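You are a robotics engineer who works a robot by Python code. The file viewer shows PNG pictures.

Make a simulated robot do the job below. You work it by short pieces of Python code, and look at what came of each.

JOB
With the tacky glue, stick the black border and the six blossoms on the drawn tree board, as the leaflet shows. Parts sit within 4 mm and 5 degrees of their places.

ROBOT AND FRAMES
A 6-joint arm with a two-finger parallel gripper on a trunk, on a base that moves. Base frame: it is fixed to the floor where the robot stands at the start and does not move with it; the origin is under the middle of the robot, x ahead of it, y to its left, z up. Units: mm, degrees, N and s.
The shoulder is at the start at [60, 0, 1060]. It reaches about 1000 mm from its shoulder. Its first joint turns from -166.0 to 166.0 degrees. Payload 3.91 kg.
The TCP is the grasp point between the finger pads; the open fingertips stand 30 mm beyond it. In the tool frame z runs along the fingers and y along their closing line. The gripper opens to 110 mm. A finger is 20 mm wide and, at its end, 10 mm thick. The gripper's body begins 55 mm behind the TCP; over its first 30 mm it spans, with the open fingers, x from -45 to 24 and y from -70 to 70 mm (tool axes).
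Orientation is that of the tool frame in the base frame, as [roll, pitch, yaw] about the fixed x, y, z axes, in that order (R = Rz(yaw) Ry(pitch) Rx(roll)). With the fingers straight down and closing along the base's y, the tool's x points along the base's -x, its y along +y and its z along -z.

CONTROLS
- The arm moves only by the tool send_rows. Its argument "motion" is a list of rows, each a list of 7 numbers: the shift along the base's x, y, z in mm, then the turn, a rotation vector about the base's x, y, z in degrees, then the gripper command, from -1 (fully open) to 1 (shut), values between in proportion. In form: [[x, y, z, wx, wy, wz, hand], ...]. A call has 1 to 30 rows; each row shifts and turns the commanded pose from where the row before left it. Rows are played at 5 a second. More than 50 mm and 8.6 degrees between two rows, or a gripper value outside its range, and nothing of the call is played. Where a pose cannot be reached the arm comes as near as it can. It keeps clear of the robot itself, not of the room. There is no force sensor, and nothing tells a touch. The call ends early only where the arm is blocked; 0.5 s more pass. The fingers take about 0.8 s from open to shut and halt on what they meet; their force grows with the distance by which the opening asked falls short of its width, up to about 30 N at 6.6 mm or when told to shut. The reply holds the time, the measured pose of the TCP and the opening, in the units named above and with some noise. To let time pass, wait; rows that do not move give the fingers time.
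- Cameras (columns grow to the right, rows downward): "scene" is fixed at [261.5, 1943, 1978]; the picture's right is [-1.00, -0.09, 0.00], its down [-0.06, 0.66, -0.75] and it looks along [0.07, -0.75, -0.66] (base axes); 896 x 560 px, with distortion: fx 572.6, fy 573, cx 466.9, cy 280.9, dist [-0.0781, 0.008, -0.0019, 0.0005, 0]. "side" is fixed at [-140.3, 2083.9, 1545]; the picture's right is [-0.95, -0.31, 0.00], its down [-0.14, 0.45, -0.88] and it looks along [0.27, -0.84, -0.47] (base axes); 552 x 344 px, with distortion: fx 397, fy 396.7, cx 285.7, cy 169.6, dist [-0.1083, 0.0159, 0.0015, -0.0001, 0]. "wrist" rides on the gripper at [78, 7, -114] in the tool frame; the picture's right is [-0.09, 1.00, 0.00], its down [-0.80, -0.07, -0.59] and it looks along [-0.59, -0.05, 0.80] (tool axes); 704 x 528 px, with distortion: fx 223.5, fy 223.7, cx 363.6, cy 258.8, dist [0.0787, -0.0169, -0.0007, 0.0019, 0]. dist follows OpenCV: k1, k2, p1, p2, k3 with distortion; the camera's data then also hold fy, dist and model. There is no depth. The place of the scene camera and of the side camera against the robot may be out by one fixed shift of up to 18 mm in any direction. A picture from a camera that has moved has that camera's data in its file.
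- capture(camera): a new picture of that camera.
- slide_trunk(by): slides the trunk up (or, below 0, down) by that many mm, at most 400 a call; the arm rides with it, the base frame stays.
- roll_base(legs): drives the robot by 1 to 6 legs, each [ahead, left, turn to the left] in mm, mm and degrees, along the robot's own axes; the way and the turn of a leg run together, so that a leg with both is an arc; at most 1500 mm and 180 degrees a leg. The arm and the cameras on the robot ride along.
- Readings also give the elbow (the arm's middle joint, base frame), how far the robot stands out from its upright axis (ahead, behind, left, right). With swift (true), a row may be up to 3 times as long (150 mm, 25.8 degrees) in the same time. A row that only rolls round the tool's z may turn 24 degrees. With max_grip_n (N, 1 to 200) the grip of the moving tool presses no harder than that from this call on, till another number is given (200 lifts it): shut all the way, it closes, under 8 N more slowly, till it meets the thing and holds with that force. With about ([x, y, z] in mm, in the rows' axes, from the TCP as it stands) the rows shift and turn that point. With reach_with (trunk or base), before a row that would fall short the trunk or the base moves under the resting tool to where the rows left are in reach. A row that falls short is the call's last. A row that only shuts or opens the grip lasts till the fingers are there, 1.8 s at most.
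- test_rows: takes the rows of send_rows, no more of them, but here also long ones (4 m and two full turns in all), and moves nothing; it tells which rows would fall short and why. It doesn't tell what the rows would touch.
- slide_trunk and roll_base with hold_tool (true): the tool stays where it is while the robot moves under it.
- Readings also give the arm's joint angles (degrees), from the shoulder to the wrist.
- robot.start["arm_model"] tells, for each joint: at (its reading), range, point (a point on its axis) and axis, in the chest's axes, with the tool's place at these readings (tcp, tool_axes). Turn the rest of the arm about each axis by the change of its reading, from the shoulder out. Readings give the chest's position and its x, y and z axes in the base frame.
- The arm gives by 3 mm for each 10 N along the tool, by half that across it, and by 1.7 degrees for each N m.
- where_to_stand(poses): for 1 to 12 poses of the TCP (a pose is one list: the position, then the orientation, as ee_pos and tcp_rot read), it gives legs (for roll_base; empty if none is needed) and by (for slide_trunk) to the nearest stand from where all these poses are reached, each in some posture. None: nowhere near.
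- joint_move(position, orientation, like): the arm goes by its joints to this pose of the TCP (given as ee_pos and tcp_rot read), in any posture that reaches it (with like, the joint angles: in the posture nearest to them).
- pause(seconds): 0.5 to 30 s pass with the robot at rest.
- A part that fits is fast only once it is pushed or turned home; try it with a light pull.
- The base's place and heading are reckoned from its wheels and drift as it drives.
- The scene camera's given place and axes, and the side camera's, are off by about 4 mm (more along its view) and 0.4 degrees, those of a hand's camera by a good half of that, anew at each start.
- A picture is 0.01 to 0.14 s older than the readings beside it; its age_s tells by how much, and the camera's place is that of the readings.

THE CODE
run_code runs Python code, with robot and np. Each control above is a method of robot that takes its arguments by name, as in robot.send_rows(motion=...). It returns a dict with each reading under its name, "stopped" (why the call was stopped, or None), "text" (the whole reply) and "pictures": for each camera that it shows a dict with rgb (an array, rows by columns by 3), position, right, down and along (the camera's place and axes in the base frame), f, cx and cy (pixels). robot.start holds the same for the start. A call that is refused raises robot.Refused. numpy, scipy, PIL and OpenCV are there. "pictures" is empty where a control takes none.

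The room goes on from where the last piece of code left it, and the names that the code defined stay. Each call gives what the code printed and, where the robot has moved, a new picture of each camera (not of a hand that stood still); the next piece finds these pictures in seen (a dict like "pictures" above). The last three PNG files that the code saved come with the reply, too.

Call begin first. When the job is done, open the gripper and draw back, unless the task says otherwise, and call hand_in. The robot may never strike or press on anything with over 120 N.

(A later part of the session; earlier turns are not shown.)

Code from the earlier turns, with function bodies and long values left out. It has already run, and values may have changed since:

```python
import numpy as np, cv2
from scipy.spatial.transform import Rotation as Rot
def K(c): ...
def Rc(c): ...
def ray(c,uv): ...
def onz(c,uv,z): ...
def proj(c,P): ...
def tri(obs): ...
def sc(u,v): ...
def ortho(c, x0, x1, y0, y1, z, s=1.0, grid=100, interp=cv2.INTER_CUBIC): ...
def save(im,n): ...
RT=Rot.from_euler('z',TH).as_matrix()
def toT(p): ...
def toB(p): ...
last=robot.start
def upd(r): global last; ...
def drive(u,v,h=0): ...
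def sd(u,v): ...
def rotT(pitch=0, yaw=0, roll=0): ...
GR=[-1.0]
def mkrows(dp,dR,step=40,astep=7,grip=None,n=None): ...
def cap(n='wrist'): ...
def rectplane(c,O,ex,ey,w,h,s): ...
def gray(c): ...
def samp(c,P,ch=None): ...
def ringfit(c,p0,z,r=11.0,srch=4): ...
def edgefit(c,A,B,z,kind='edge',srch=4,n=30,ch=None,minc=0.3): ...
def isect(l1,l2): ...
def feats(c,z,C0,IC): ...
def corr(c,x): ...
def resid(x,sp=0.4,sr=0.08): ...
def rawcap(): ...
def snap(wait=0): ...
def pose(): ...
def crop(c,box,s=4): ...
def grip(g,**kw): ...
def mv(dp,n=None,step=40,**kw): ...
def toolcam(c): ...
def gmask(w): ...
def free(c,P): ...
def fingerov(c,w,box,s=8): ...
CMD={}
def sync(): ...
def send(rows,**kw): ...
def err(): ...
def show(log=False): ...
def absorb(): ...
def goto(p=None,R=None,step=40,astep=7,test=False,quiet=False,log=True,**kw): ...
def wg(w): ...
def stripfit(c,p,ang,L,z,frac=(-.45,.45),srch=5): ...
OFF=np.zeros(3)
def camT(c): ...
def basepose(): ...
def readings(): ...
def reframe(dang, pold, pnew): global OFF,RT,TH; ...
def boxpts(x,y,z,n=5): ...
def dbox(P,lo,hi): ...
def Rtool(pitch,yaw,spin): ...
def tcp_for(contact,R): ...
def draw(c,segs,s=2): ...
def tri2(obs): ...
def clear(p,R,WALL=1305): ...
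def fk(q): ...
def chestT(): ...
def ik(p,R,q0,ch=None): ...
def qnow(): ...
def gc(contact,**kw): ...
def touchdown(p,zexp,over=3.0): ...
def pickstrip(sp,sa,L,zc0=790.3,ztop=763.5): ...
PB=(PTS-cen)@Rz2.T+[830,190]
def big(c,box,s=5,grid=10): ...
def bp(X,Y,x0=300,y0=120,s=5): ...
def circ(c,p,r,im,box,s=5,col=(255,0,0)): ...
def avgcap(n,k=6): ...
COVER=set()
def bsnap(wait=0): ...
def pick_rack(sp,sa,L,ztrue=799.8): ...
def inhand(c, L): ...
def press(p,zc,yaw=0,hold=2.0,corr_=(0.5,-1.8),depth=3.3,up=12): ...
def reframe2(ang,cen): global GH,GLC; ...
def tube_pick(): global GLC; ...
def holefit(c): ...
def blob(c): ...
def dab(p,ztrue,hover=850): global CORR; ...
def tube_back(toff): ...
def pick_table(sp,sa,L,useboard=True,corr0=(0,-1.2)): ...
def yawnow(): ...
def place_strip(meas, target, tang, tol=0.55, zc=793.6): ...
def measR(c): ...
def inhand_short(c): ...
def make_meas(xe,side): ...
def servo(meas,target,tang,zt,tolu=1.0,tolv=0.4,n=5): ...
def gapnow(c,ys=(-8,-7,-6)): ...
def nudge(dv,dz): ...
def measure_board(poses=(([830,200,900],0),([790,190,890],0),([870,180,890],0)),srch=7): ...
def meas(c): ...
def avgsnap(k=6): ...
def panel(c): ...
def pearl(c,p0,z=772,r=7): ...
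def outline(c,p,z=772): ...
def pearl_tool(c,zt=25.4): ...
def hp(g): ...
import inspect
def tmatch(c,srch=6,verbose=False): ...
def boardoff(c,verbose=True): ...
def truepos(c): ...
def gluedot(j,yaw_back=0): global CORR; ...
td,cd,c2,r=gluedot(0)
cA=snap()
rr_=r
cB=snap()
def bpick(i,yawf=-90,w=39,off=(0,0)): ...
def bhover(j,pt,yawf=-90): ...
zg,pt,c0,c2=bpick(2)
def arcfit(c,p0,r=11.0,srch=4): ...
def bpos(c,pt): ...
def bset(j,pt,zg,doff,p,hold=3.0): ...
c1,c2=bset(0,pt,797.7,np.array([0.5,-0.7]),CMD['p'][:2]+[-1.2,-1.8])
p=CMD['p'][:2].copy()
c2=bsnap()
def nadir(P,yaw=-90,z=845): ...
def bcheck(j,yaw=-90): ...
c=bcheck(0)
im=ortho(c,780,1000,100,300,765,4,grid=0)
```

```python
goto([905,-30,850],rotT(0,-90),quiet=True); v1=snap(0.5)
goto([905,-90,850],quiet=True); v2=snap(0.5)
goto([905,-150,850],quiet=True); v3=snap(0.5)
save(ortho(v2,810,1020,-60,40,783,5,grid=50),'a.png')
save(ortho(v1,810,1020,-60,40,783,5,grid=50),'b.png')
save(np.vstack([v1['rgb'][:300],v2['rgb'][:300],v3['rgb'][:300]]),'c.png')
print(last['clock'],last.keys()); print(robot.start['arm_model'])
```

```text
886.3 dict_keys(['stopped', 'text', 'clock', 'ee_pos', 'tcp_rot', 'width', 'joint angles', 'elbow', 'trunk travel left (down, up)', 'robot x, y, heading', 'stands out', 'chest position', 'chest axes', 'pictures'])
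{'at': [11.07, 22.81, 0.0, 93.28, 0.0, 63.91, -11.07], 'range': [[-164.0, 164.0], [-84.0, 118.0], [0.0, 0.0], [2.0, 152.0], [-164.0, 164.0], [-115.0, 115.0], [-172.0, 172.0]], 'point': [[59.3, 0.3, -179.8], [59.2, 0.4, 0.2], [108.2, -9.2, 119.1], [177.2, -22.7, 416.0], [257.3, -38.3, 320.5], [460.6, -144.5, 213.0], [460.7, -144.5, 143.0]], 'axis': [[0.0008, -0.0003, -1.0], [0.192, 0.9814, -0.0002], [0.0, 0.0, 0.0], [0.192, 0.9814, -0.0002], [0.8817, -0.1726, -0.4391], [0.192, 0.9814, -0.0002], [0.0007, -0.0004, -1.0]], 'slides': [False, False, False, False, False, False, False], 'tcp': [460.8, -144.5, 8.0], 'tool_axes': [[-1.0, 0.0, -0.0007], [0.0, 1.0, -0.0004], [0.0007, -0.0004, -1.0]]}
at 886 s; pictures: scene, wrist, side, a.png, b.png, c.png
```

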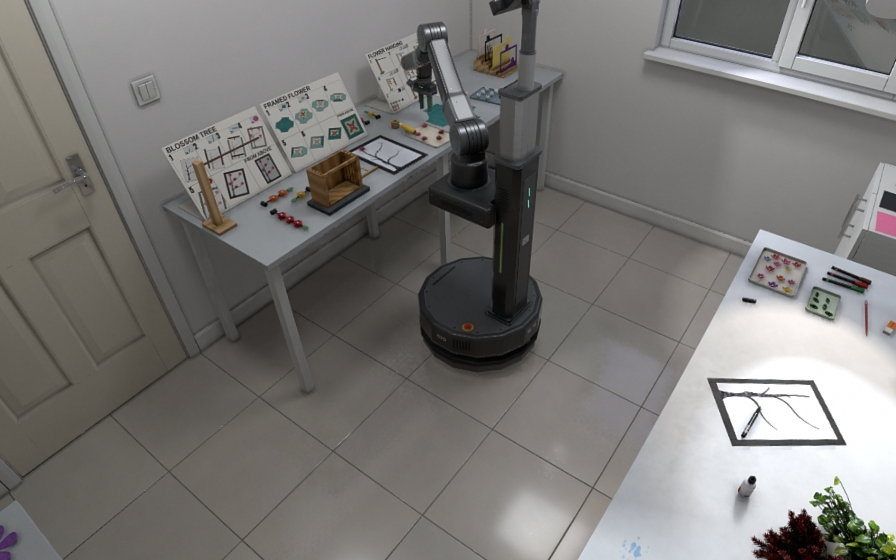

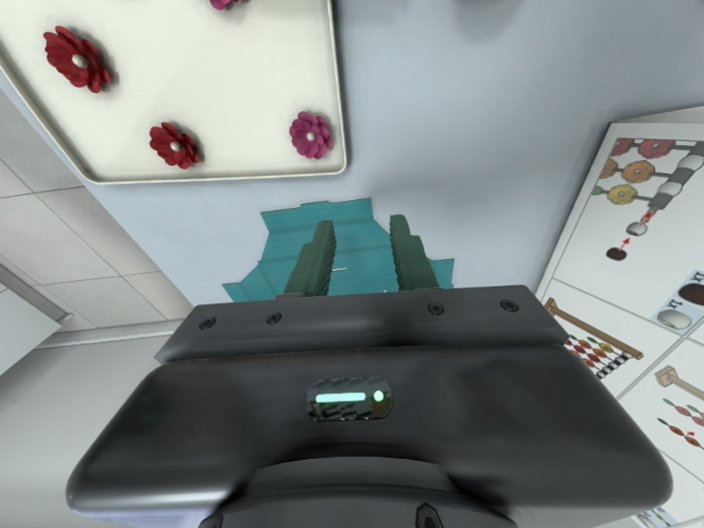

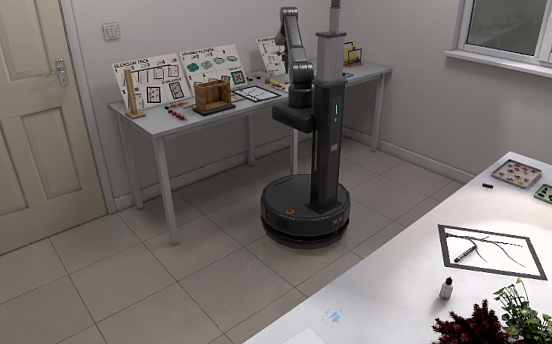

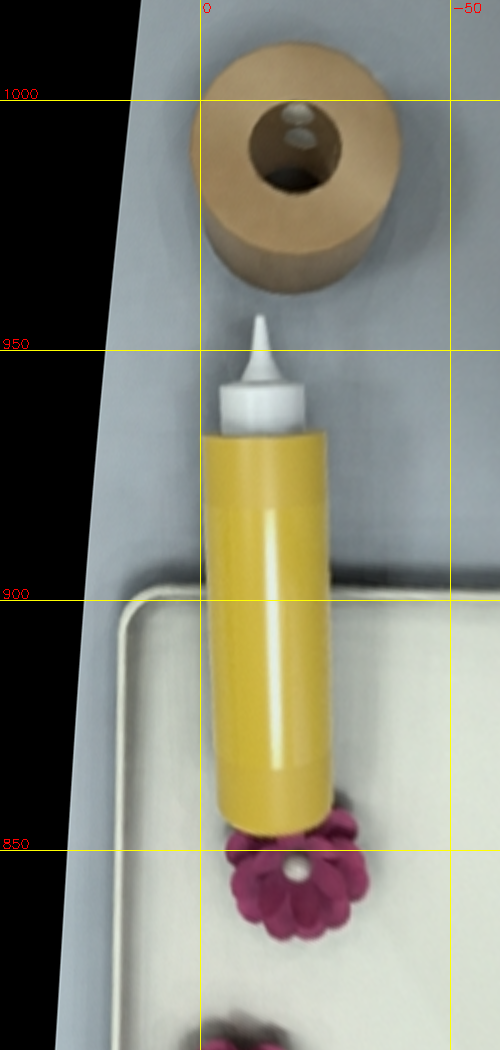

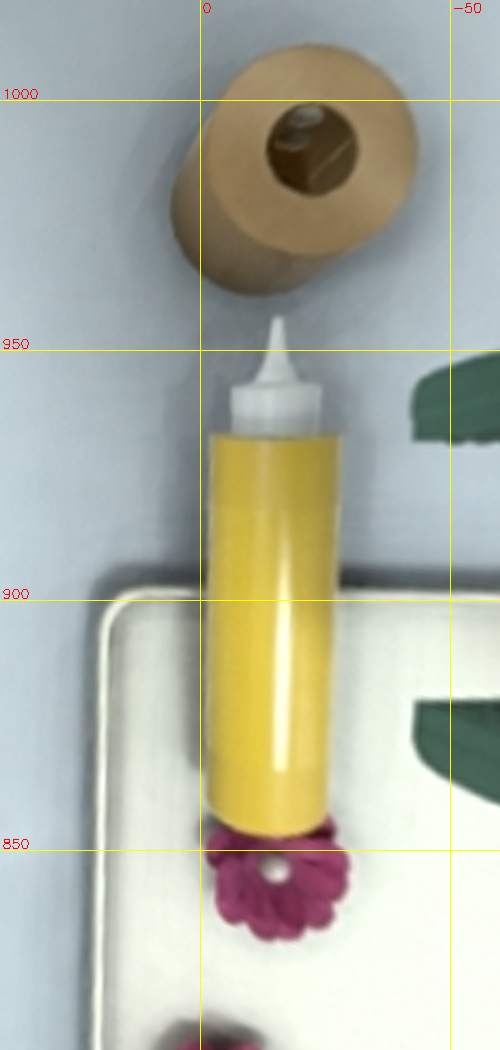

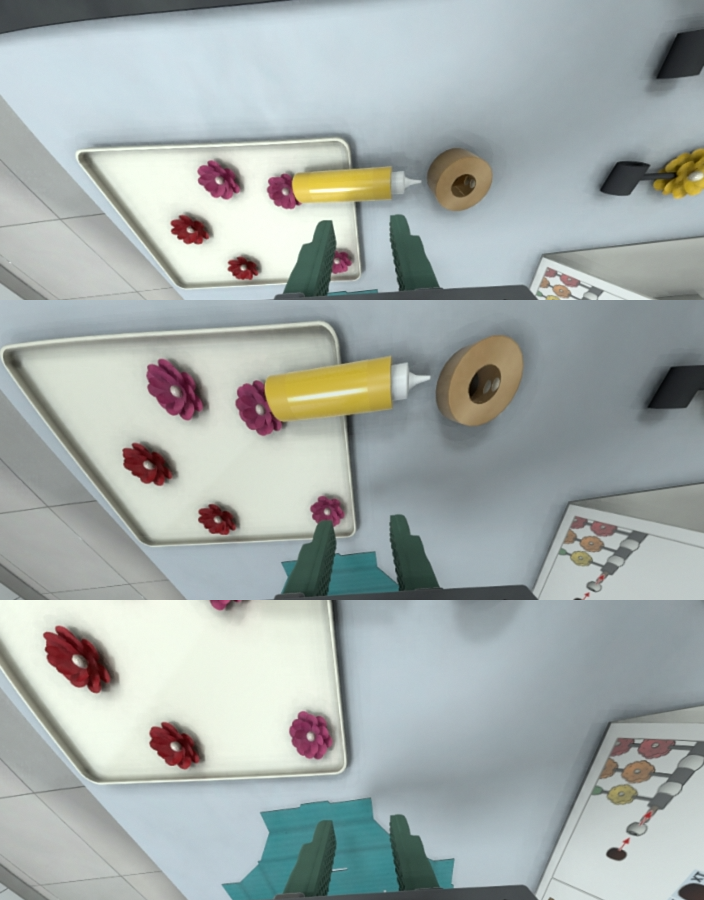

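```python
def toolortho(c,z,r=28,s=10):
    return ortho(toolcam(c),-r,r,-r,r,z,s,grid=0)
ims=[]
for c_ in (rr_[0],rr_[1]):
    zt_=c_['tp'][2]-792
    im=toolortho(c_,54,32,9); 
    cv2.line(im,(32*9,0),(32*9,im.shape[0]),(0,255,0),1); cv2.line(im,(0,32*9),(im.shape[1],32*9),(0,255,0),1)
    for R_ in (12,20): cv2.circle(im,(32*9,32*9),R_*9,(255,0,0),1)
    ims.append(im)
save(np.hstack(ims),'a.png')
save(np.hstack([big(cd,(320,160,400,300),6),big(rr_[0],(320,160,400,300),6),big(rr_[1],(320,160,400,300),6)]),'b.png')
for c_ in (cd,rr_[0],rr_[1]): print(c_['tp'],Rot.from_matrix(c_['tR']@rotT(0,0).T).as_rotvec(degrees=True),c_['w'])
for c_ in (v1,v2,cA,cB): print(holefit(c_))
```

```text
[941.39 234.19 840.85] [-0.23  0.21 -0.08] 23.3
[987.83 -16.67 897.36] [-0.21  0.13 -0.13] 23.3
[986.44 -20.28 849.02] [-0.09 -0.01 -0.22] 23.3
(array([986.82, -19.34]), np.float64(17.833333333333332))
(array([987.07, -18.76]), np.float64(18.0))
(array([986.4 , -19.76]), np.float64(18.333333333333332))
(array([985.32, -18.51]), np.float64(18.166666666666668))
at 886 s; pictures: a.png, b.png
```

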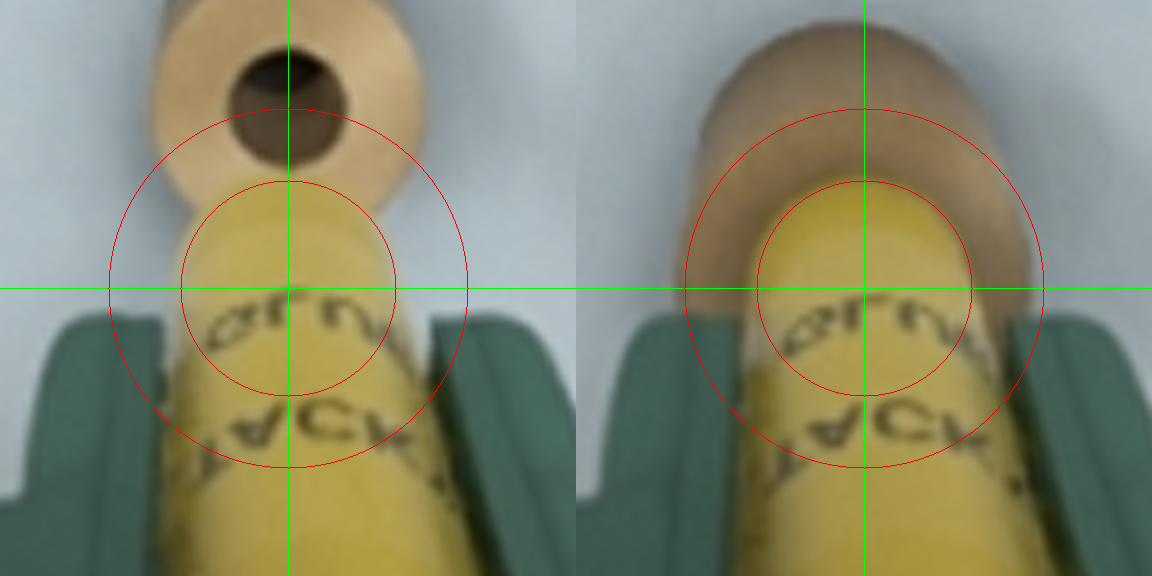

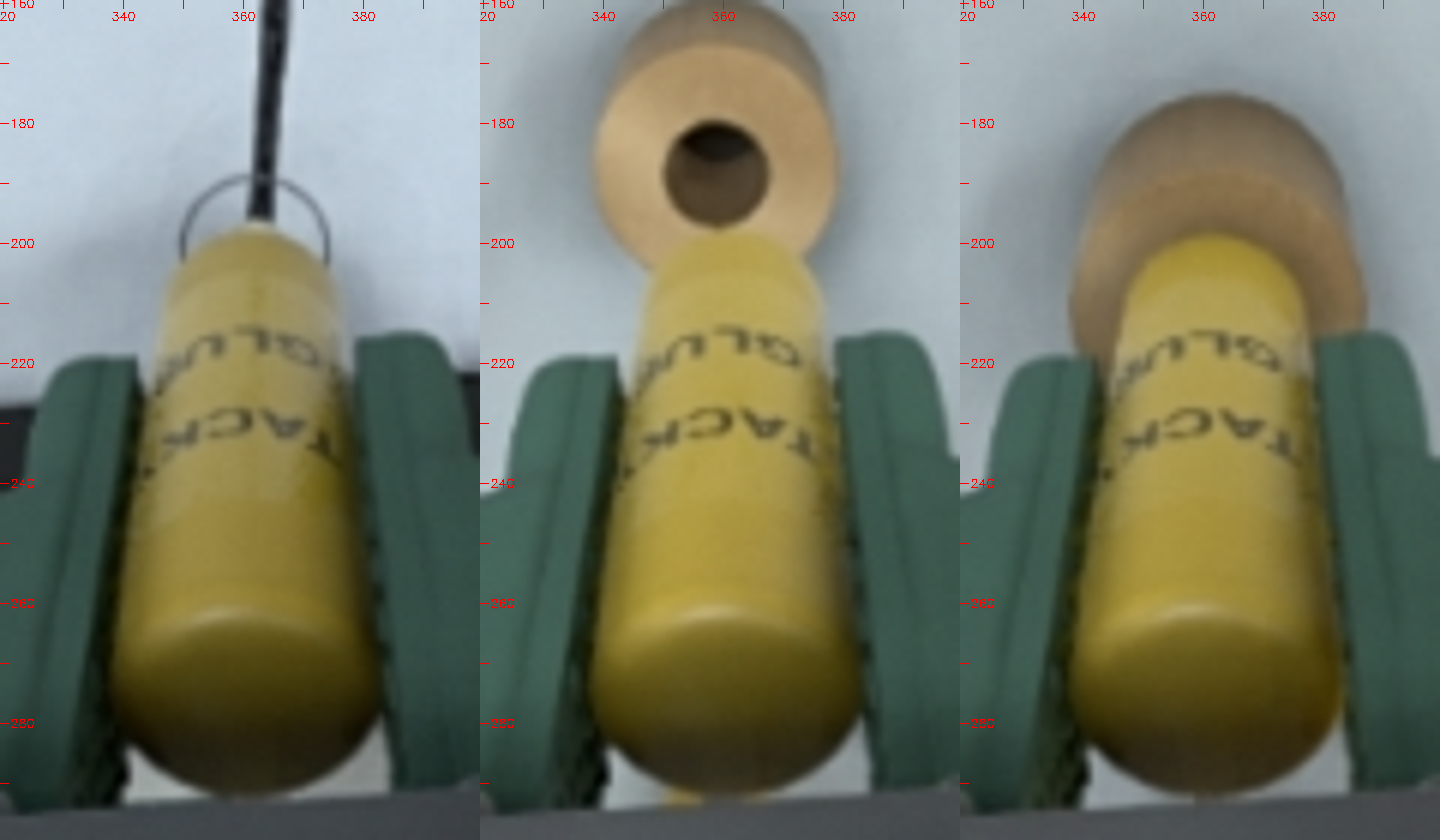

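```python
AM=robot.start['arm_model']; JI=[0,1,3,4,5,6]
print(last['joint angles'],last['chest position'],last['chest axes'],last['trunk travel left (down, up)'],last['stands out'])
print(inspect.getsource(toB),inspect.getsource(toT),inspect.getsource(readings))
def fk(q):
    T=np.eye(4)
    for k in JI:
        a=np.array(AM['axis'][k]);a=a/np.linalg.norm(a); p=np.array(AM['point'][k]); Rk=Rot.from_rotvec(a*(q[k]-AM['at'][k]),degrees=True).as_matrix()
        M=np.eye(4);M[:3,:3]=Rk;M[:3,3]=p-Rk@p;T=T@M
    return T[:3,:3]@np.array(AM['tcp'])+T[:3,3], T[:3,:3]@np.array(AM['tool_axes']).T
q0=np.array(last['joint angles'],float); print(fk(q0)); print(readings())
# tube pose by silhouettes
def ymask(c):
    f=c['rgb'].astype(float); return np.clip(((f[...,1]-f[...,2])/(f[...,1]+f[...,2]+10)-0.05)/0.15,0,1)
def tipz(c,z,box):
    return ortho(c,*box,z,10,grid=0)
save(np.hstack([ortho(c_,925,965,-30,5,793,10,grid=10) for c_ in (v1,v2,cA,cB)]),'a.png')
save(np.hstack([ortho(c_,845,885,-32,3,778.5,10,grid=10) for c_ in (v1,v2,cB)]),'b.png')
```

```text
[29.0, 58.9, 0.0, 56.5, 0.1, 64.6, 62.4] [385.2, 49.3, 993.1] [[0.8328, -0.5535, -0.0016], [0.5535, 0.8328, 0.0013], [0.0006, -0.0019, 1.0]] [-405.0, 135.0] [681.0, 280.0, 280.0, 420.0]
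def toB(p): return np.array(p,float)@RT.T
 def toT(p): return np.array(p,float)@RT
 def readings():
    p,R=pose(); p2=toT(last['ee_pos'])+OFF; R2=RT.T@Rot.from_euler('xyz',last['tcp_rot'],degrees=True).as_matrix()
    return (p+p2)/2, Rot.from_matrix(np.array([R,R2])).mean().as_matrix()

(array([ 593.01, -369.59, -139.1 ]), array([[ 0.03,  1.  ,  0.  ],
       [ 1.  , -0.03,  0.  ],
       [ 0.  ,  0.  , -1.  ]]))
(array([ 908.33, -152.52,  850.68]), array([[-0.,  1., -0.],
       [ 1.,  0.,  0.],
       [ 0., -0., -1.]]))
at 886 s; pictures: a.png, b.png
```

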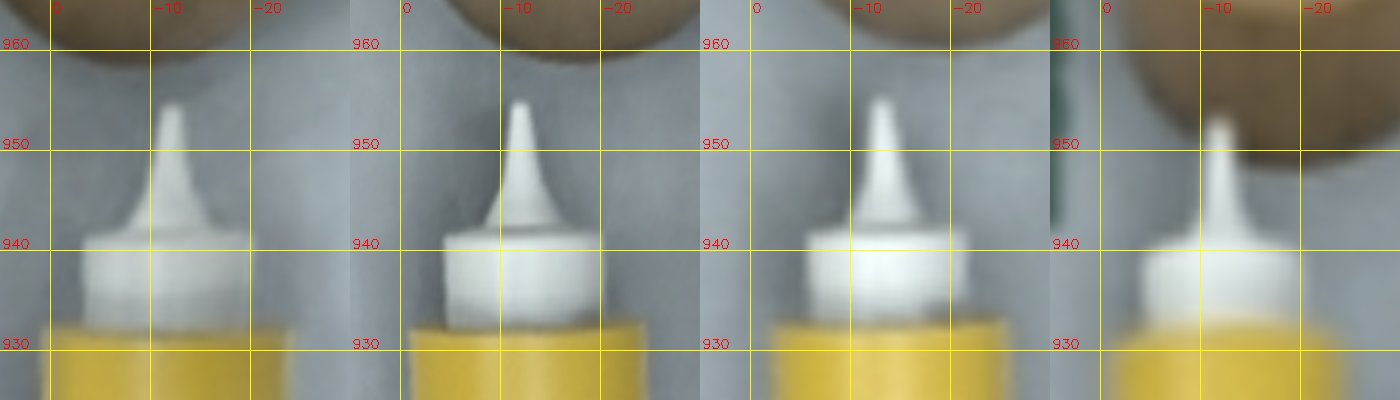

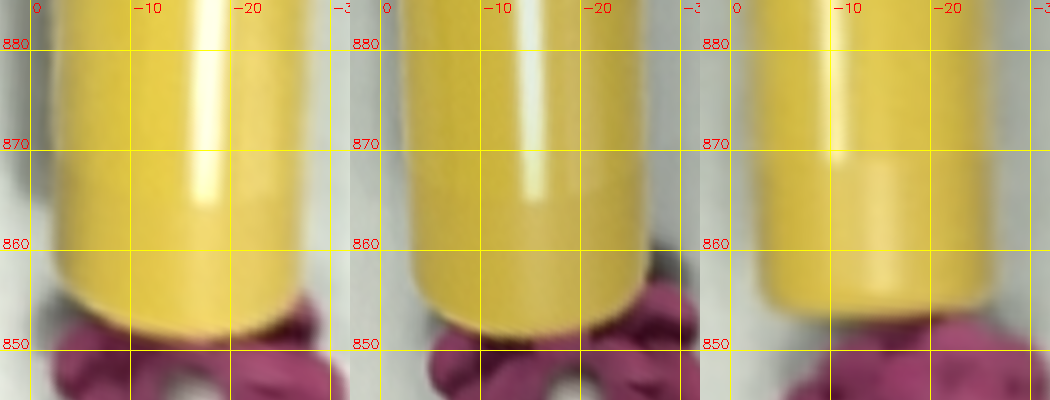

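```python
from scipy.optimize import least_squares
def chestT():
    return toT(last['chest position'])+OFF, RT.T@np.array(last['chest axes']).T
def ik(p,R,q,dz=0):
    pc,Rch=chestT(); pc=pc+[0,0,dz]; pl=Rch.T@(np.array(p)-pc); Rl=Rch.T@R
    def f(x):
        qq=np.zeros(7);qq[JI]=x; a,b=fk(qq); return np.r_[a-pl,200*Rot.from_matrix(b@Rl.T).as_rotvec(),0.003*(x-q[JI])]
    o=least_squares(f,q[JI]); qq=np.zeros(7);qq[JI]=o.x; return qq,np.abs(o.fun[:6]).max()
from scipy.spatial.transform import Slerp
def pathq(W,q,dz=0,n=8):
    out=[q]
    for (p0,R0),(p1,R1) in zip(W[:-1],W[1:]):
        sl=Slerp([0,1],Rot.from_matrix([R0,R1])); mx=0
        for t in np.linspace(0,1,n+1)[1:]:
            q2,e=ik(np.array(p0)*(1-t)+np.array(p1)*t,sl(t).as_matrix(),q,dz); mx=max(mx,np.abs(q2-q).max()); q=q2
        print(np.round(p1),q[JI].round(0),'maxstep %.0f'%mx,'e %.1f'%e)
    return q
print(chestT())
W=[(CMD['p'],CMD['R']),([880,-14,900],rotT(0,-178)),([880,-14,900],rotT(-40,-178)),([878,-14,796],rotT(-40,-178)),([878,-14,920],rotT(-40,-178)),([900,-14,920],rotT(0,-178)),([900,-14,920],rotT(0,-90))]
q1=pathq(W,q0)
for az in (-60,-30,-23,0,30):
    print('az',az); pathq([W[-1],([940,-20,920],rotT(0,az)),([970,-20,900],rotT(59,az)),([970,-20,847],rotT(59,az))],q1)
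```

```text
(array([303.63, 199.97, 993.1 ]), array([[ 1.  , -0.03,  0.  ],
       [ 0.03,  1.  , -0.  ],
       [-0.  ,  0.  ,  1.  ]]))
[880 -14 900] [ 18.  45.  75.  -0.  60. 162.] maxstep 13 e 0.0
[880 -14 900] [ 26.  38.  91.  51.  22. 110.] maxstep 15 e 0.0
[878 -14 796] [30. 51. 90. 80. 19. 77.] maxstep 4 e 0.0
[878 -14 920] [ 26.  36.  91.  47.  23. 115.] maxstep 5 e 0.0
[900 -14 920] [ 17.  46.  70.  -0.  64. 163.] maxstep 14 e 0.0
[900 -14 920] [17. 46. 70. -0. 64. 75.] maxstep 11 e 0.0
az -60
[940 -20 920] [17. 50. 61. -0. 68. 45.] maxstep 4 e 0.0
[970 -20 900] [  11.   52.   93. -103.   43.  140.] maxstep 19 e 0.0
[970 -20 847] [  12.   58.   93. -110.   44.  148.] maxstep 1 e 0.0
az -30
[940 -20 920] [17. 50. 61. -0. 68. 15.] maxstep 7 e 0.0
[970 -20 900] [  26.   48.   96. -167.   23.  171.] maxstep 78 e 0.0
[970 -20 847] [  26.   55.   95. -170.   29.  174.] maxstep 1 e 0.0
az -23
[940 -20 920] [17. 50. 61. -0. 68.  8.] maxstep 8 e 0.0
[970 -20 900] [  28.   47.   93. -190.   19.  187.] maxstep 134 e 0.0
[970 -20 847] [  29.   54.   93. -188.   26.  185.] maxstep 1 e 0.0
az 0
[940 -20 920] [ 17.  50.  61.  -0.  68. -15.] maxstep 11 e 0.0
[970 -20 900] [  30.   47.   83.  101.   25. -118.] maxstep 29 e 0.0
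[970 -20 847] [  32.   53.   83.  113.   28. -132.] maxstep 2 e 0.0
az 30
[940 -20 920] [ 17.  50.  61.  -0.  68. -45.] maxstep 15 e 0.0
[970 -20 900] [  34.   52.   71.   74.   52. -110.] maxstep 11 e 0.0
[970 -20 847] [  34.   58.   70.   78.   51. -116.] maxstep 1 e 0.0
at 886 s; pictures: none, as the robot has not moved
```

```python
GR[0]=wg(34)
YG=-178.6
goto([880,-60,900],rotT(0,-135),quiet=True,max_grip_n=12)
goto([870,-14,900],rotT(0,YG),quiet=True)
goto([860,-14,880],rotT(-40,YG),quiet=True,astep=4)
c=snap(0.5); print(err(),last['joint angles'],last['chest position'],last['width'])
save(ortho(c,810,1020,-60,40,783,5,grid=50),'a.png')
```

```text
[ 1.64 -0.51  0.45  0.05  0.32 -0.2 ] [27.8, 38.8, 0.0, 93.4, 57.4, 20.5, 102.5] [385.0, 50.0, 993.1] 34.6
at 893 s; pictures: scene, wrist, side, a.png
```

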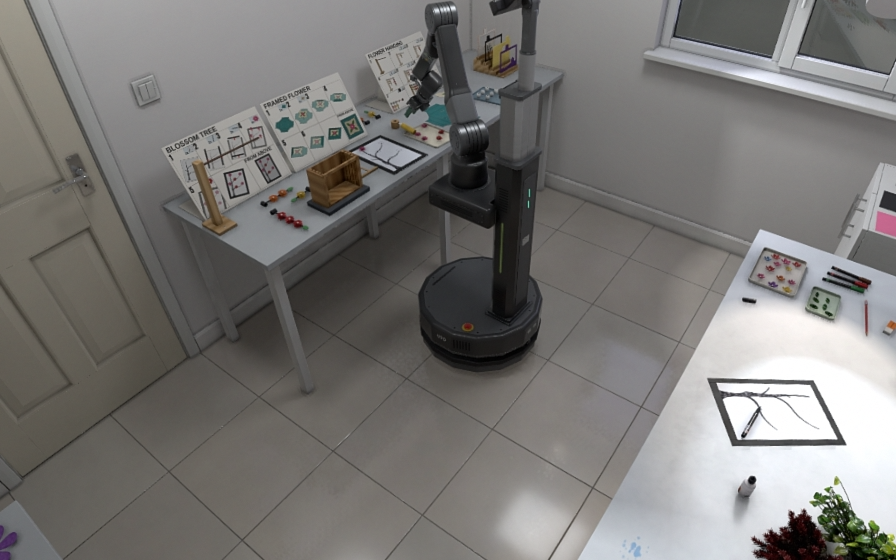

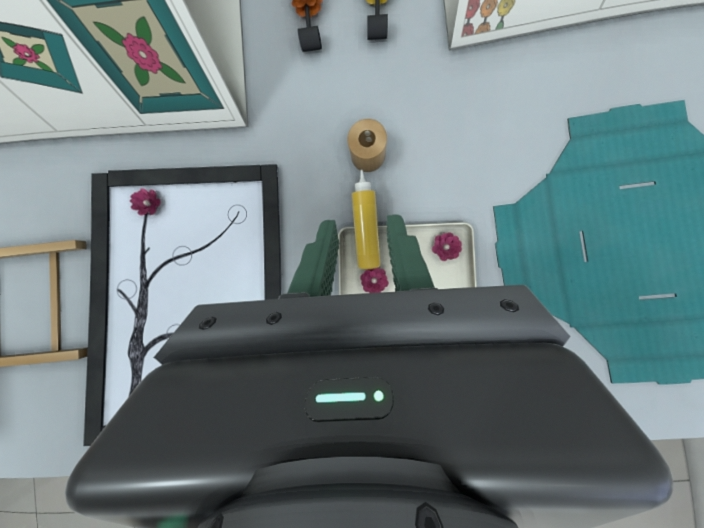

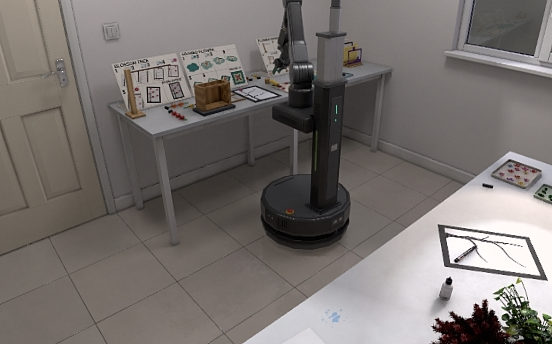

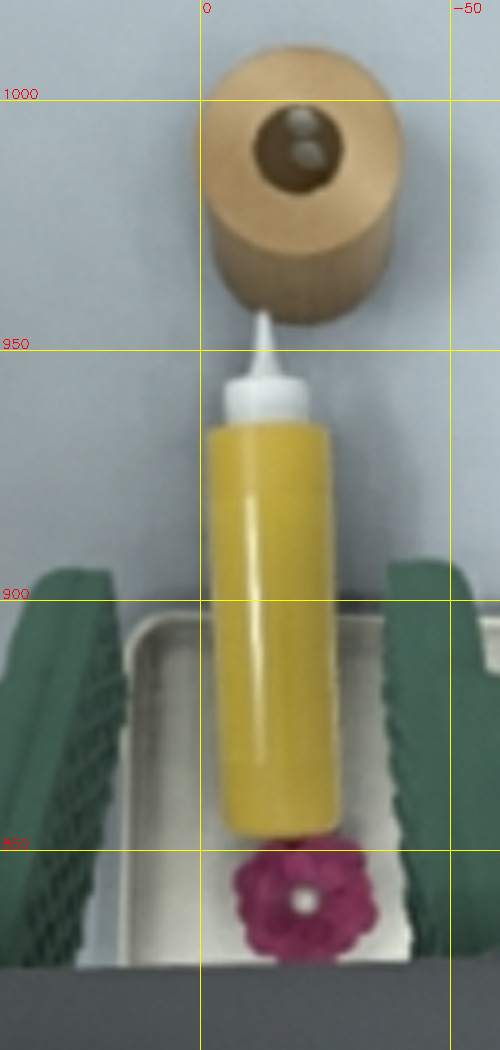

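```python
def tubecentre(c,u,z):
    vs=np.arange(10,-40,-0.1); y=ymask(c); s=np.nanmean([samp(c,np.c_[np.full(vs.size,u+du),vs,np.full(vs.size,z)],y) for du in (-2,0,2)],0)
    k=s>0.5; return (vs*s*k).sum()/(s*k).sum(), k.sum()*0.1
for p in ([864,-14,840],[868,-14,815]):
    goto(p,quiet=True,step=14); c=snap(0.5); print(c['tp'],err(),[tubecentre(c,u,777.5+0.155*(u-855)) for u in (870,887,920)])
save(big(c,(260,100,460,300),4),'a.png')
```

```text
[865.39 -12.68 841.98] [ 1.94  1.07  2.09 -0.01  0.34 -0.27] [(np.float64(-15.814091050457765), np.float64(24.6)), (np.float64(-15.454425075913134), np.float64(25.0)), (np.float64(-14.445602668941824), np.float64(24.0))]
[871.07 -12.72 818.09] [ 2.86  1.05  3.04  0.02  0.33 -0.14] [(np.float64(-14.966094344679552), np.float64(23.3)), (np.float64(-14.524372117886289), np.float64(23.1)), (np.float64(-13.15203737292823), np.float64(24.0))]
at 896 s; pictures: scene, wrist, side, a.png
```

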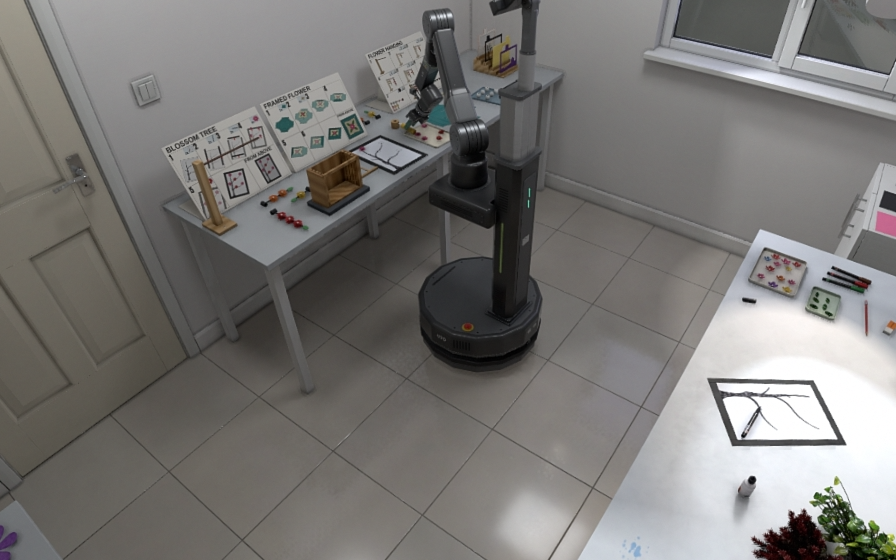

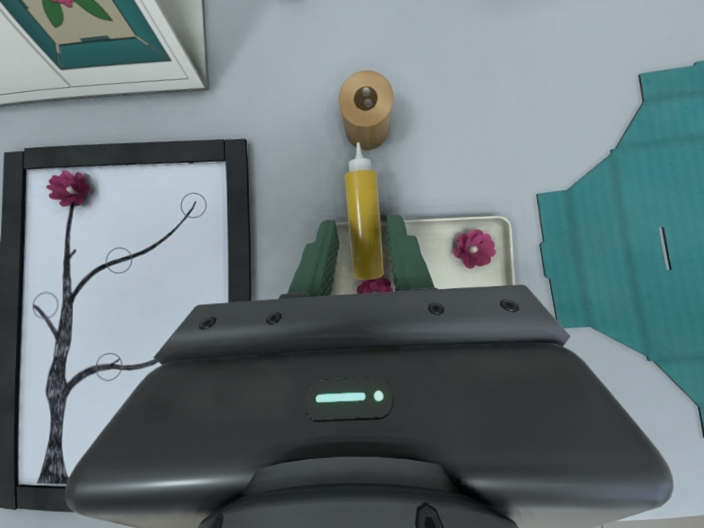

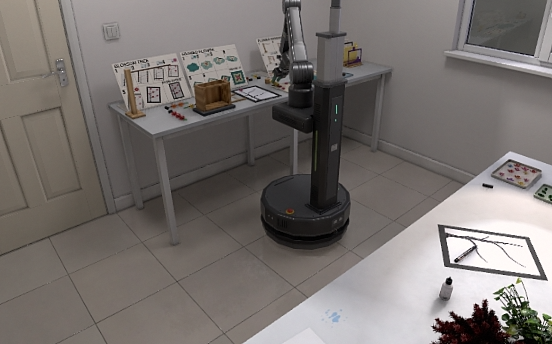

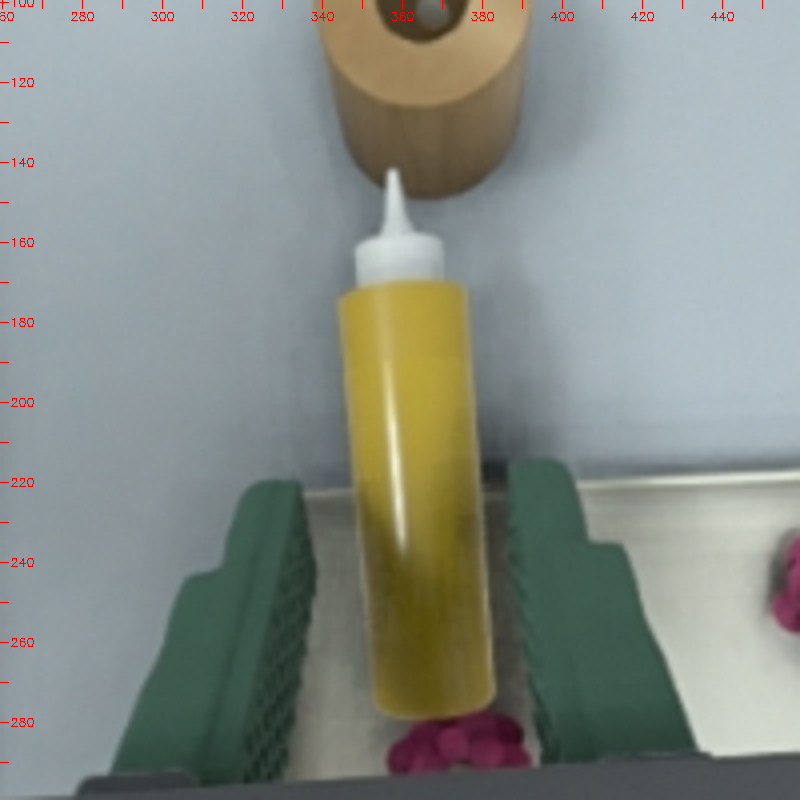

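```python
goto([871,-15.4,802],quiet=True,step=7); c=snap(0.5); print(c['tp'],err(),tubecentre(c,887,782.5))
e=(err()[:3]+np.array([2.6,1.05,2.6]))/2
goto(np.array([874.8,-14.1,797.2])-e,quiet=True,step=4); g0=snap(0.5); print(CMD['p'],g0['tp'],err(),tubecentre(g0,887,782.5))
grip(1,max_grip_n=5); g1=snap(0.5); print(g1['tp'],err())
save(np.hstack([big(g0,(280,100,440,300),4),big(g1,(280,100,440,300),4)]),'a.png')
```

```text
[873.98 -15.66 804.7 ] [ 2.23 -0.15  2.35 -0.01  0.29 -0.22] (np.float64(-13.931359725843501), np.float64(23.8))
[872.38 -14.55 794.73] [873.87 -16.84 797.69] [ 2.03 -1.69  2.87  0.07  0.41 -0.09] (np.float64(-14.599506337464764), np.float64(25.900000000000002))
width 23.1
[873.53 -17.13 797.87] [ 1.72 -1.99  3.01 -0.01  0.42 -0.05]
at 900 s; pictures: scene, wrist, side, a.png
```

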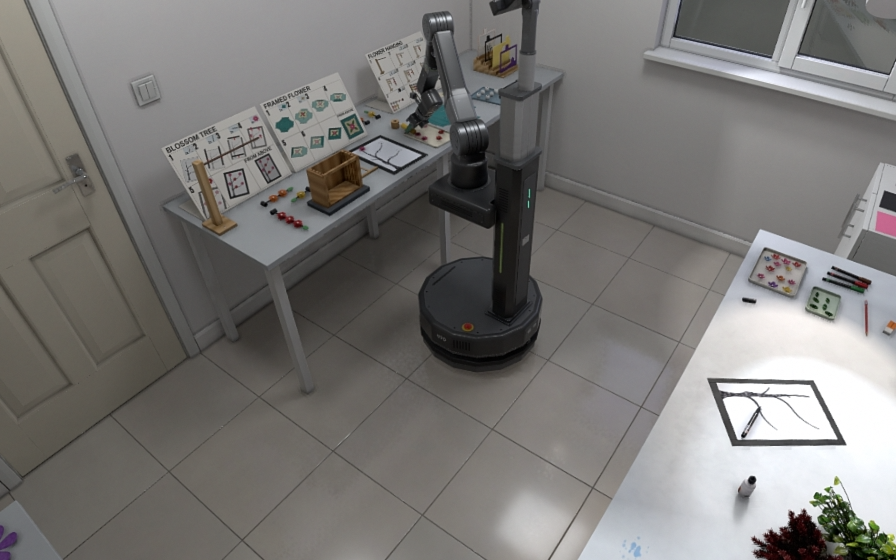

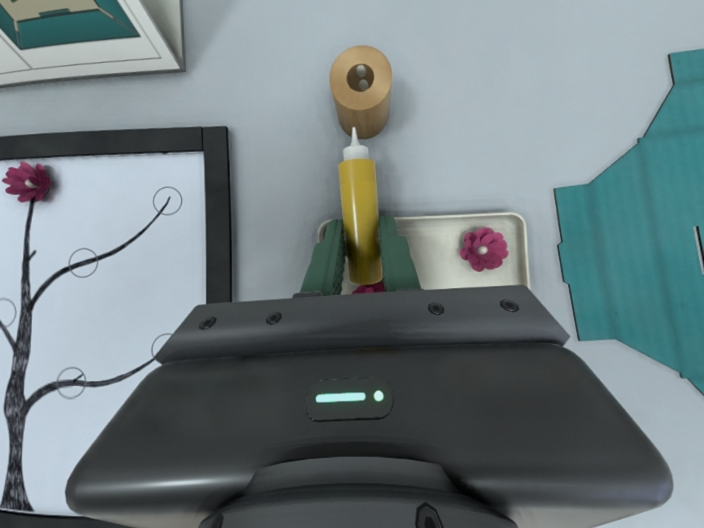

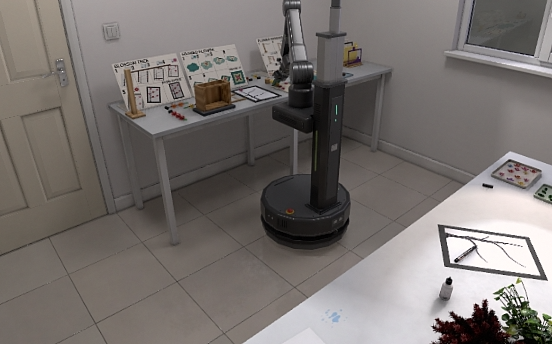

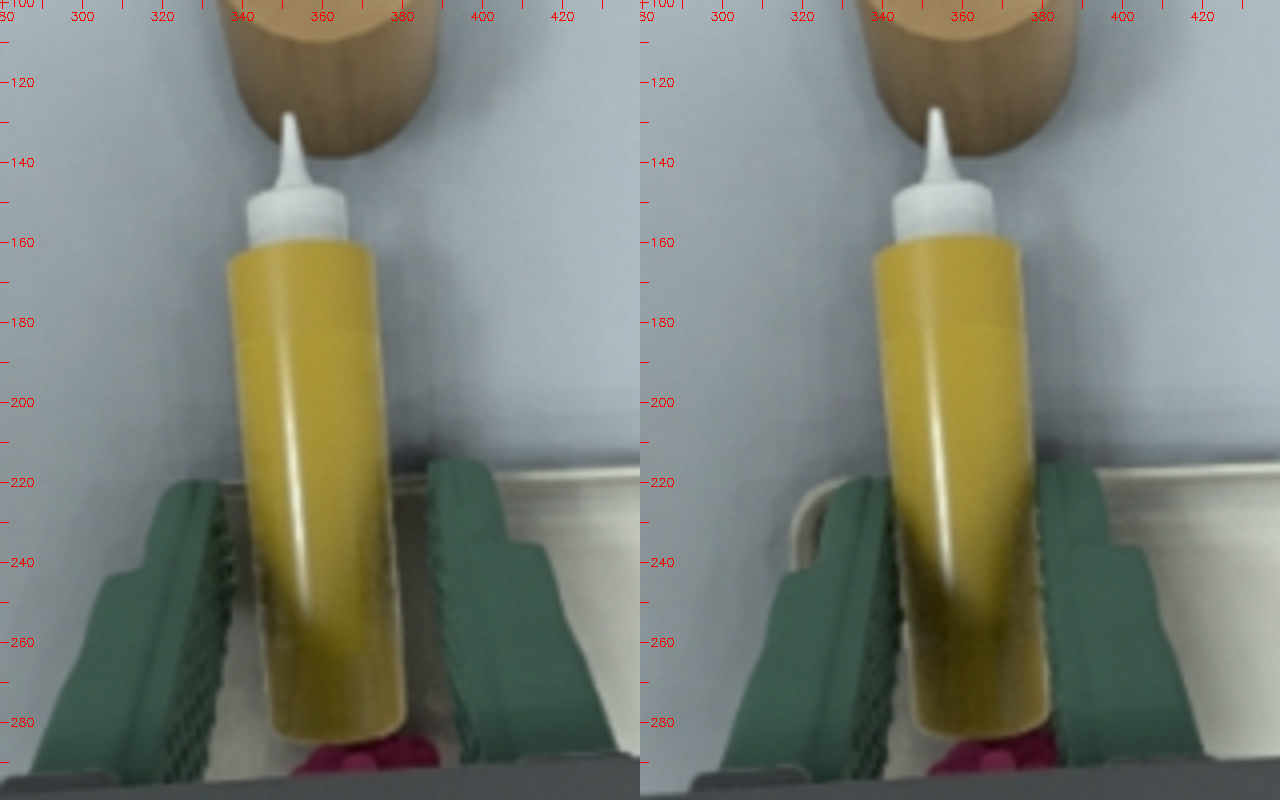

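```python
p=CMD['p'].copy()
goto(p+[0,0,12],quiet=True,step=4); goto(p+[-5,0,60],quiet=True,step=12); goto([870,-14,915],quiet=True,step=20); g2=snap(0.5)
goto([880,-14,920],rotT(0,YG),quiet=True,astep=4)
goto([880,-14,920],rotT(0,-90),quiet=True,astep=7)
goto([900,-30,920],rotT(0,30),quiet=True,astep=7)
goto([940,-45,910],rotT(59,30),quiet=True,astep=4)
g3=snap(0.5); print(err(),last['joint angles'],last['width'],last['clock'])
save(np.hstack([big(g1,(280,100,440,300),3),big(g2,(280,100,440,300),3),big(g3,(280,100,440,300),3)]),'a.png')
for nm,P in (('tip',[954.7,-12.3,793]),('front',[932.3,-12.8,789.5]),('rear',[855,-14.7,777.5])): print(nm,g0['tR'].T@(np.array(P)-g0['tp']),proj(g0,np.array([P])))
```

```text
[ 2.04 -0.73 -0.54 -0.11 -0.01 -0.14] [37.8, 50.2, 0.0, 72.4, 72.6, 55.1, -110.6] 23.0 917.5
tip [59.28 -2.66 55.27] [[348.83 126.67]]
front [39.8  -2.67 43.66] [[351.63 164.42]]
rear [-27.37  -2.54   3.53] [[360.57 281.39]]
at 918 s; pictures: scene, wrist, side, a.png
```

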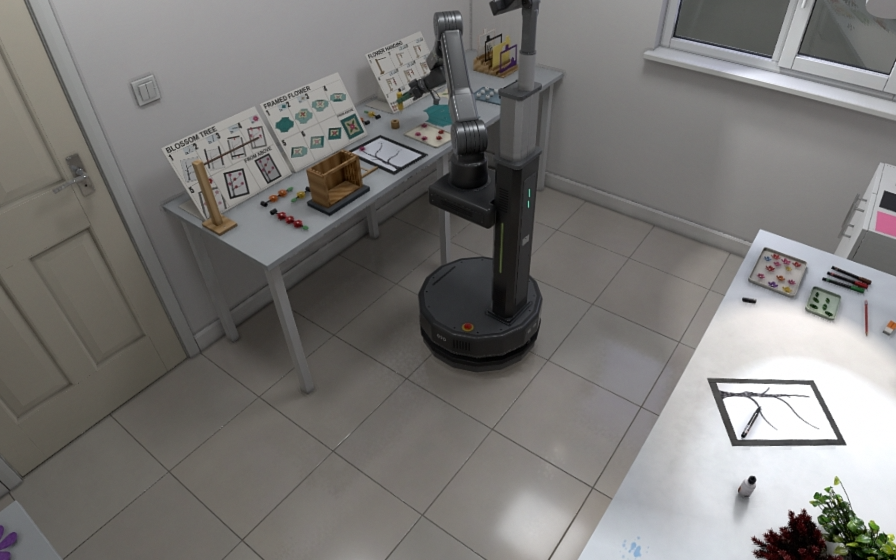

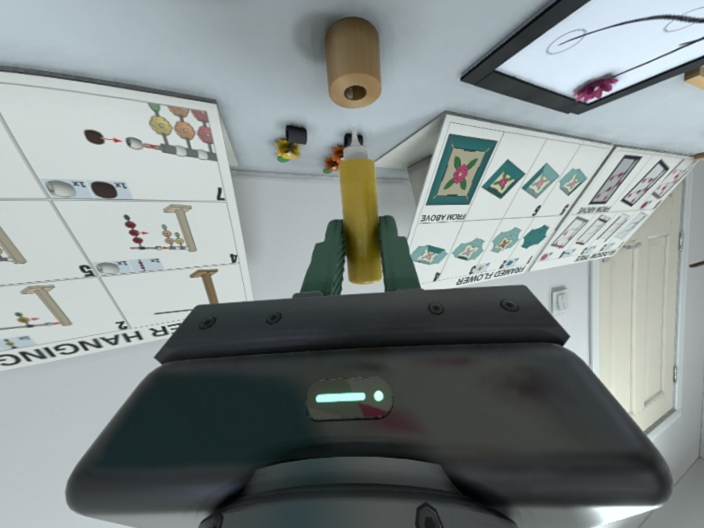

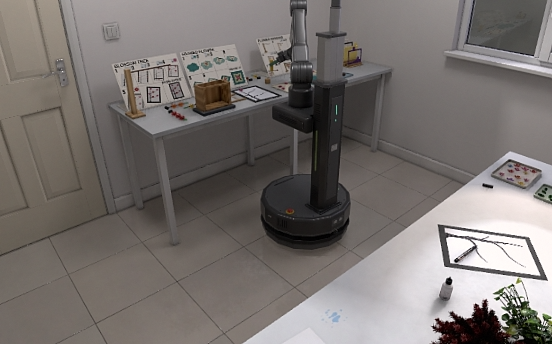

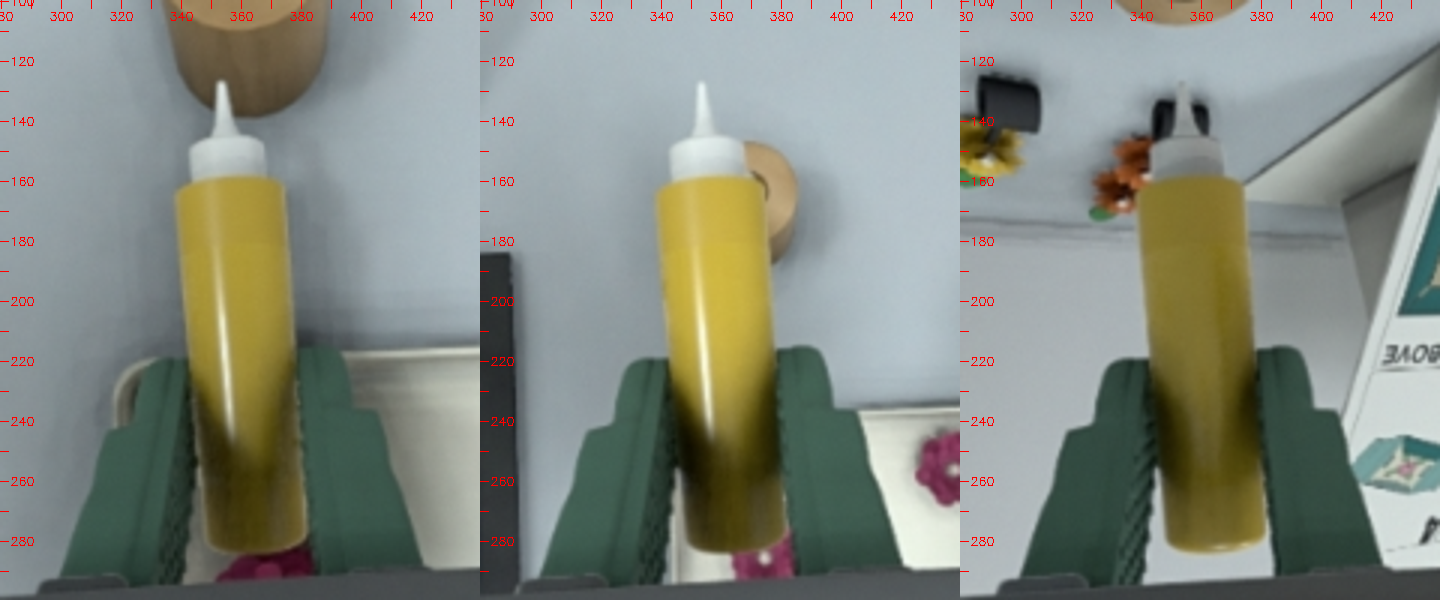

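```python
AX=np.array([86.65,0,51.74]); AX/=np.linalg.norm(AX)
tc=toolcam(g2); d=ray(tc,np.array([353.3,126.3]))[0]; T0=np.array([59.28,0,55.27]); nrm=np.array([-AX[2],0,AX[0]])
TIP=tc['position']+d*((T0-tc['position'])@nrm)/(d@nrm); print('tip in tool',TIP)
NE=TIP-13.3*AX; FR=TIP-22.6*AX
H3=np.array([986.3,-19.3,792.4]); RF=rotT(59.2,30)
def circ(P,r,R=np.eye(3),n=60):
    a=np.linspace(0,2*np.pi,n); return P+r*(np.c_[np.cos(a),np.sin(a),0*a]@R.T)
def overlay(c,box=(310,90,400,190),s=8,H=None):
    H=H3 if H is None else H
    im=np.ascontiguousarray(cv2.resize(c['rgb'][box[1]:box[3],box[0]:box[2]],None,fx=s,fy=s,interpolation=cv2.INTER_CUBIC)); im0=im.copy()
    Rt=c['tR']@np.c_[nrm,[0,1,0],AX]
    for P,col in ((circ(H,9),(0,255,0)),(circ(H,20),(0,255,0)),(circ(c['tp']+c['tR']@NE,8.2,Rt),(255,0,0)),(circ(c['tp']+c['tR']@FR,12,Rt),(255,0,0))):
        uv=(proj(c,P)-box[:2]+0.5)*s; cv2.polylines(im,[uv.round().astype(np.int32)],True,col,1)
    return np.hstack([im0,im])
def neck(c): return c['tp']+c['tR']@NE
P=H3+[0,0,30]-RF@NE; print(P)
goto(P+[0,0,15],RF,quiet=True,step=15); c=snap(0.5); print(neck(c)-H3,err())
goto(P+[0,0,-12]-err()[:3],quiet=True,step=10); c=snap(0.5); print(neck(c)-H3,err(),c['tR']@AX)
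save(overlay(c),'a.png')
```

```text
tip in tool [59.25  0.21 55.25]
[971.59 -28.04 888.29]
[ 1.53 -2.99 45.2 ] [ 1.5  -2.67  1.08  0.12 -0.07 -0.11]
[ 1.11  2.25 17.71] [ 1.86 -0.36  0.87  0.15 -0.12 -0.14] [ 0.  0. -1.]
at 920 s; pictures: scene, wrist, side, a.png
```

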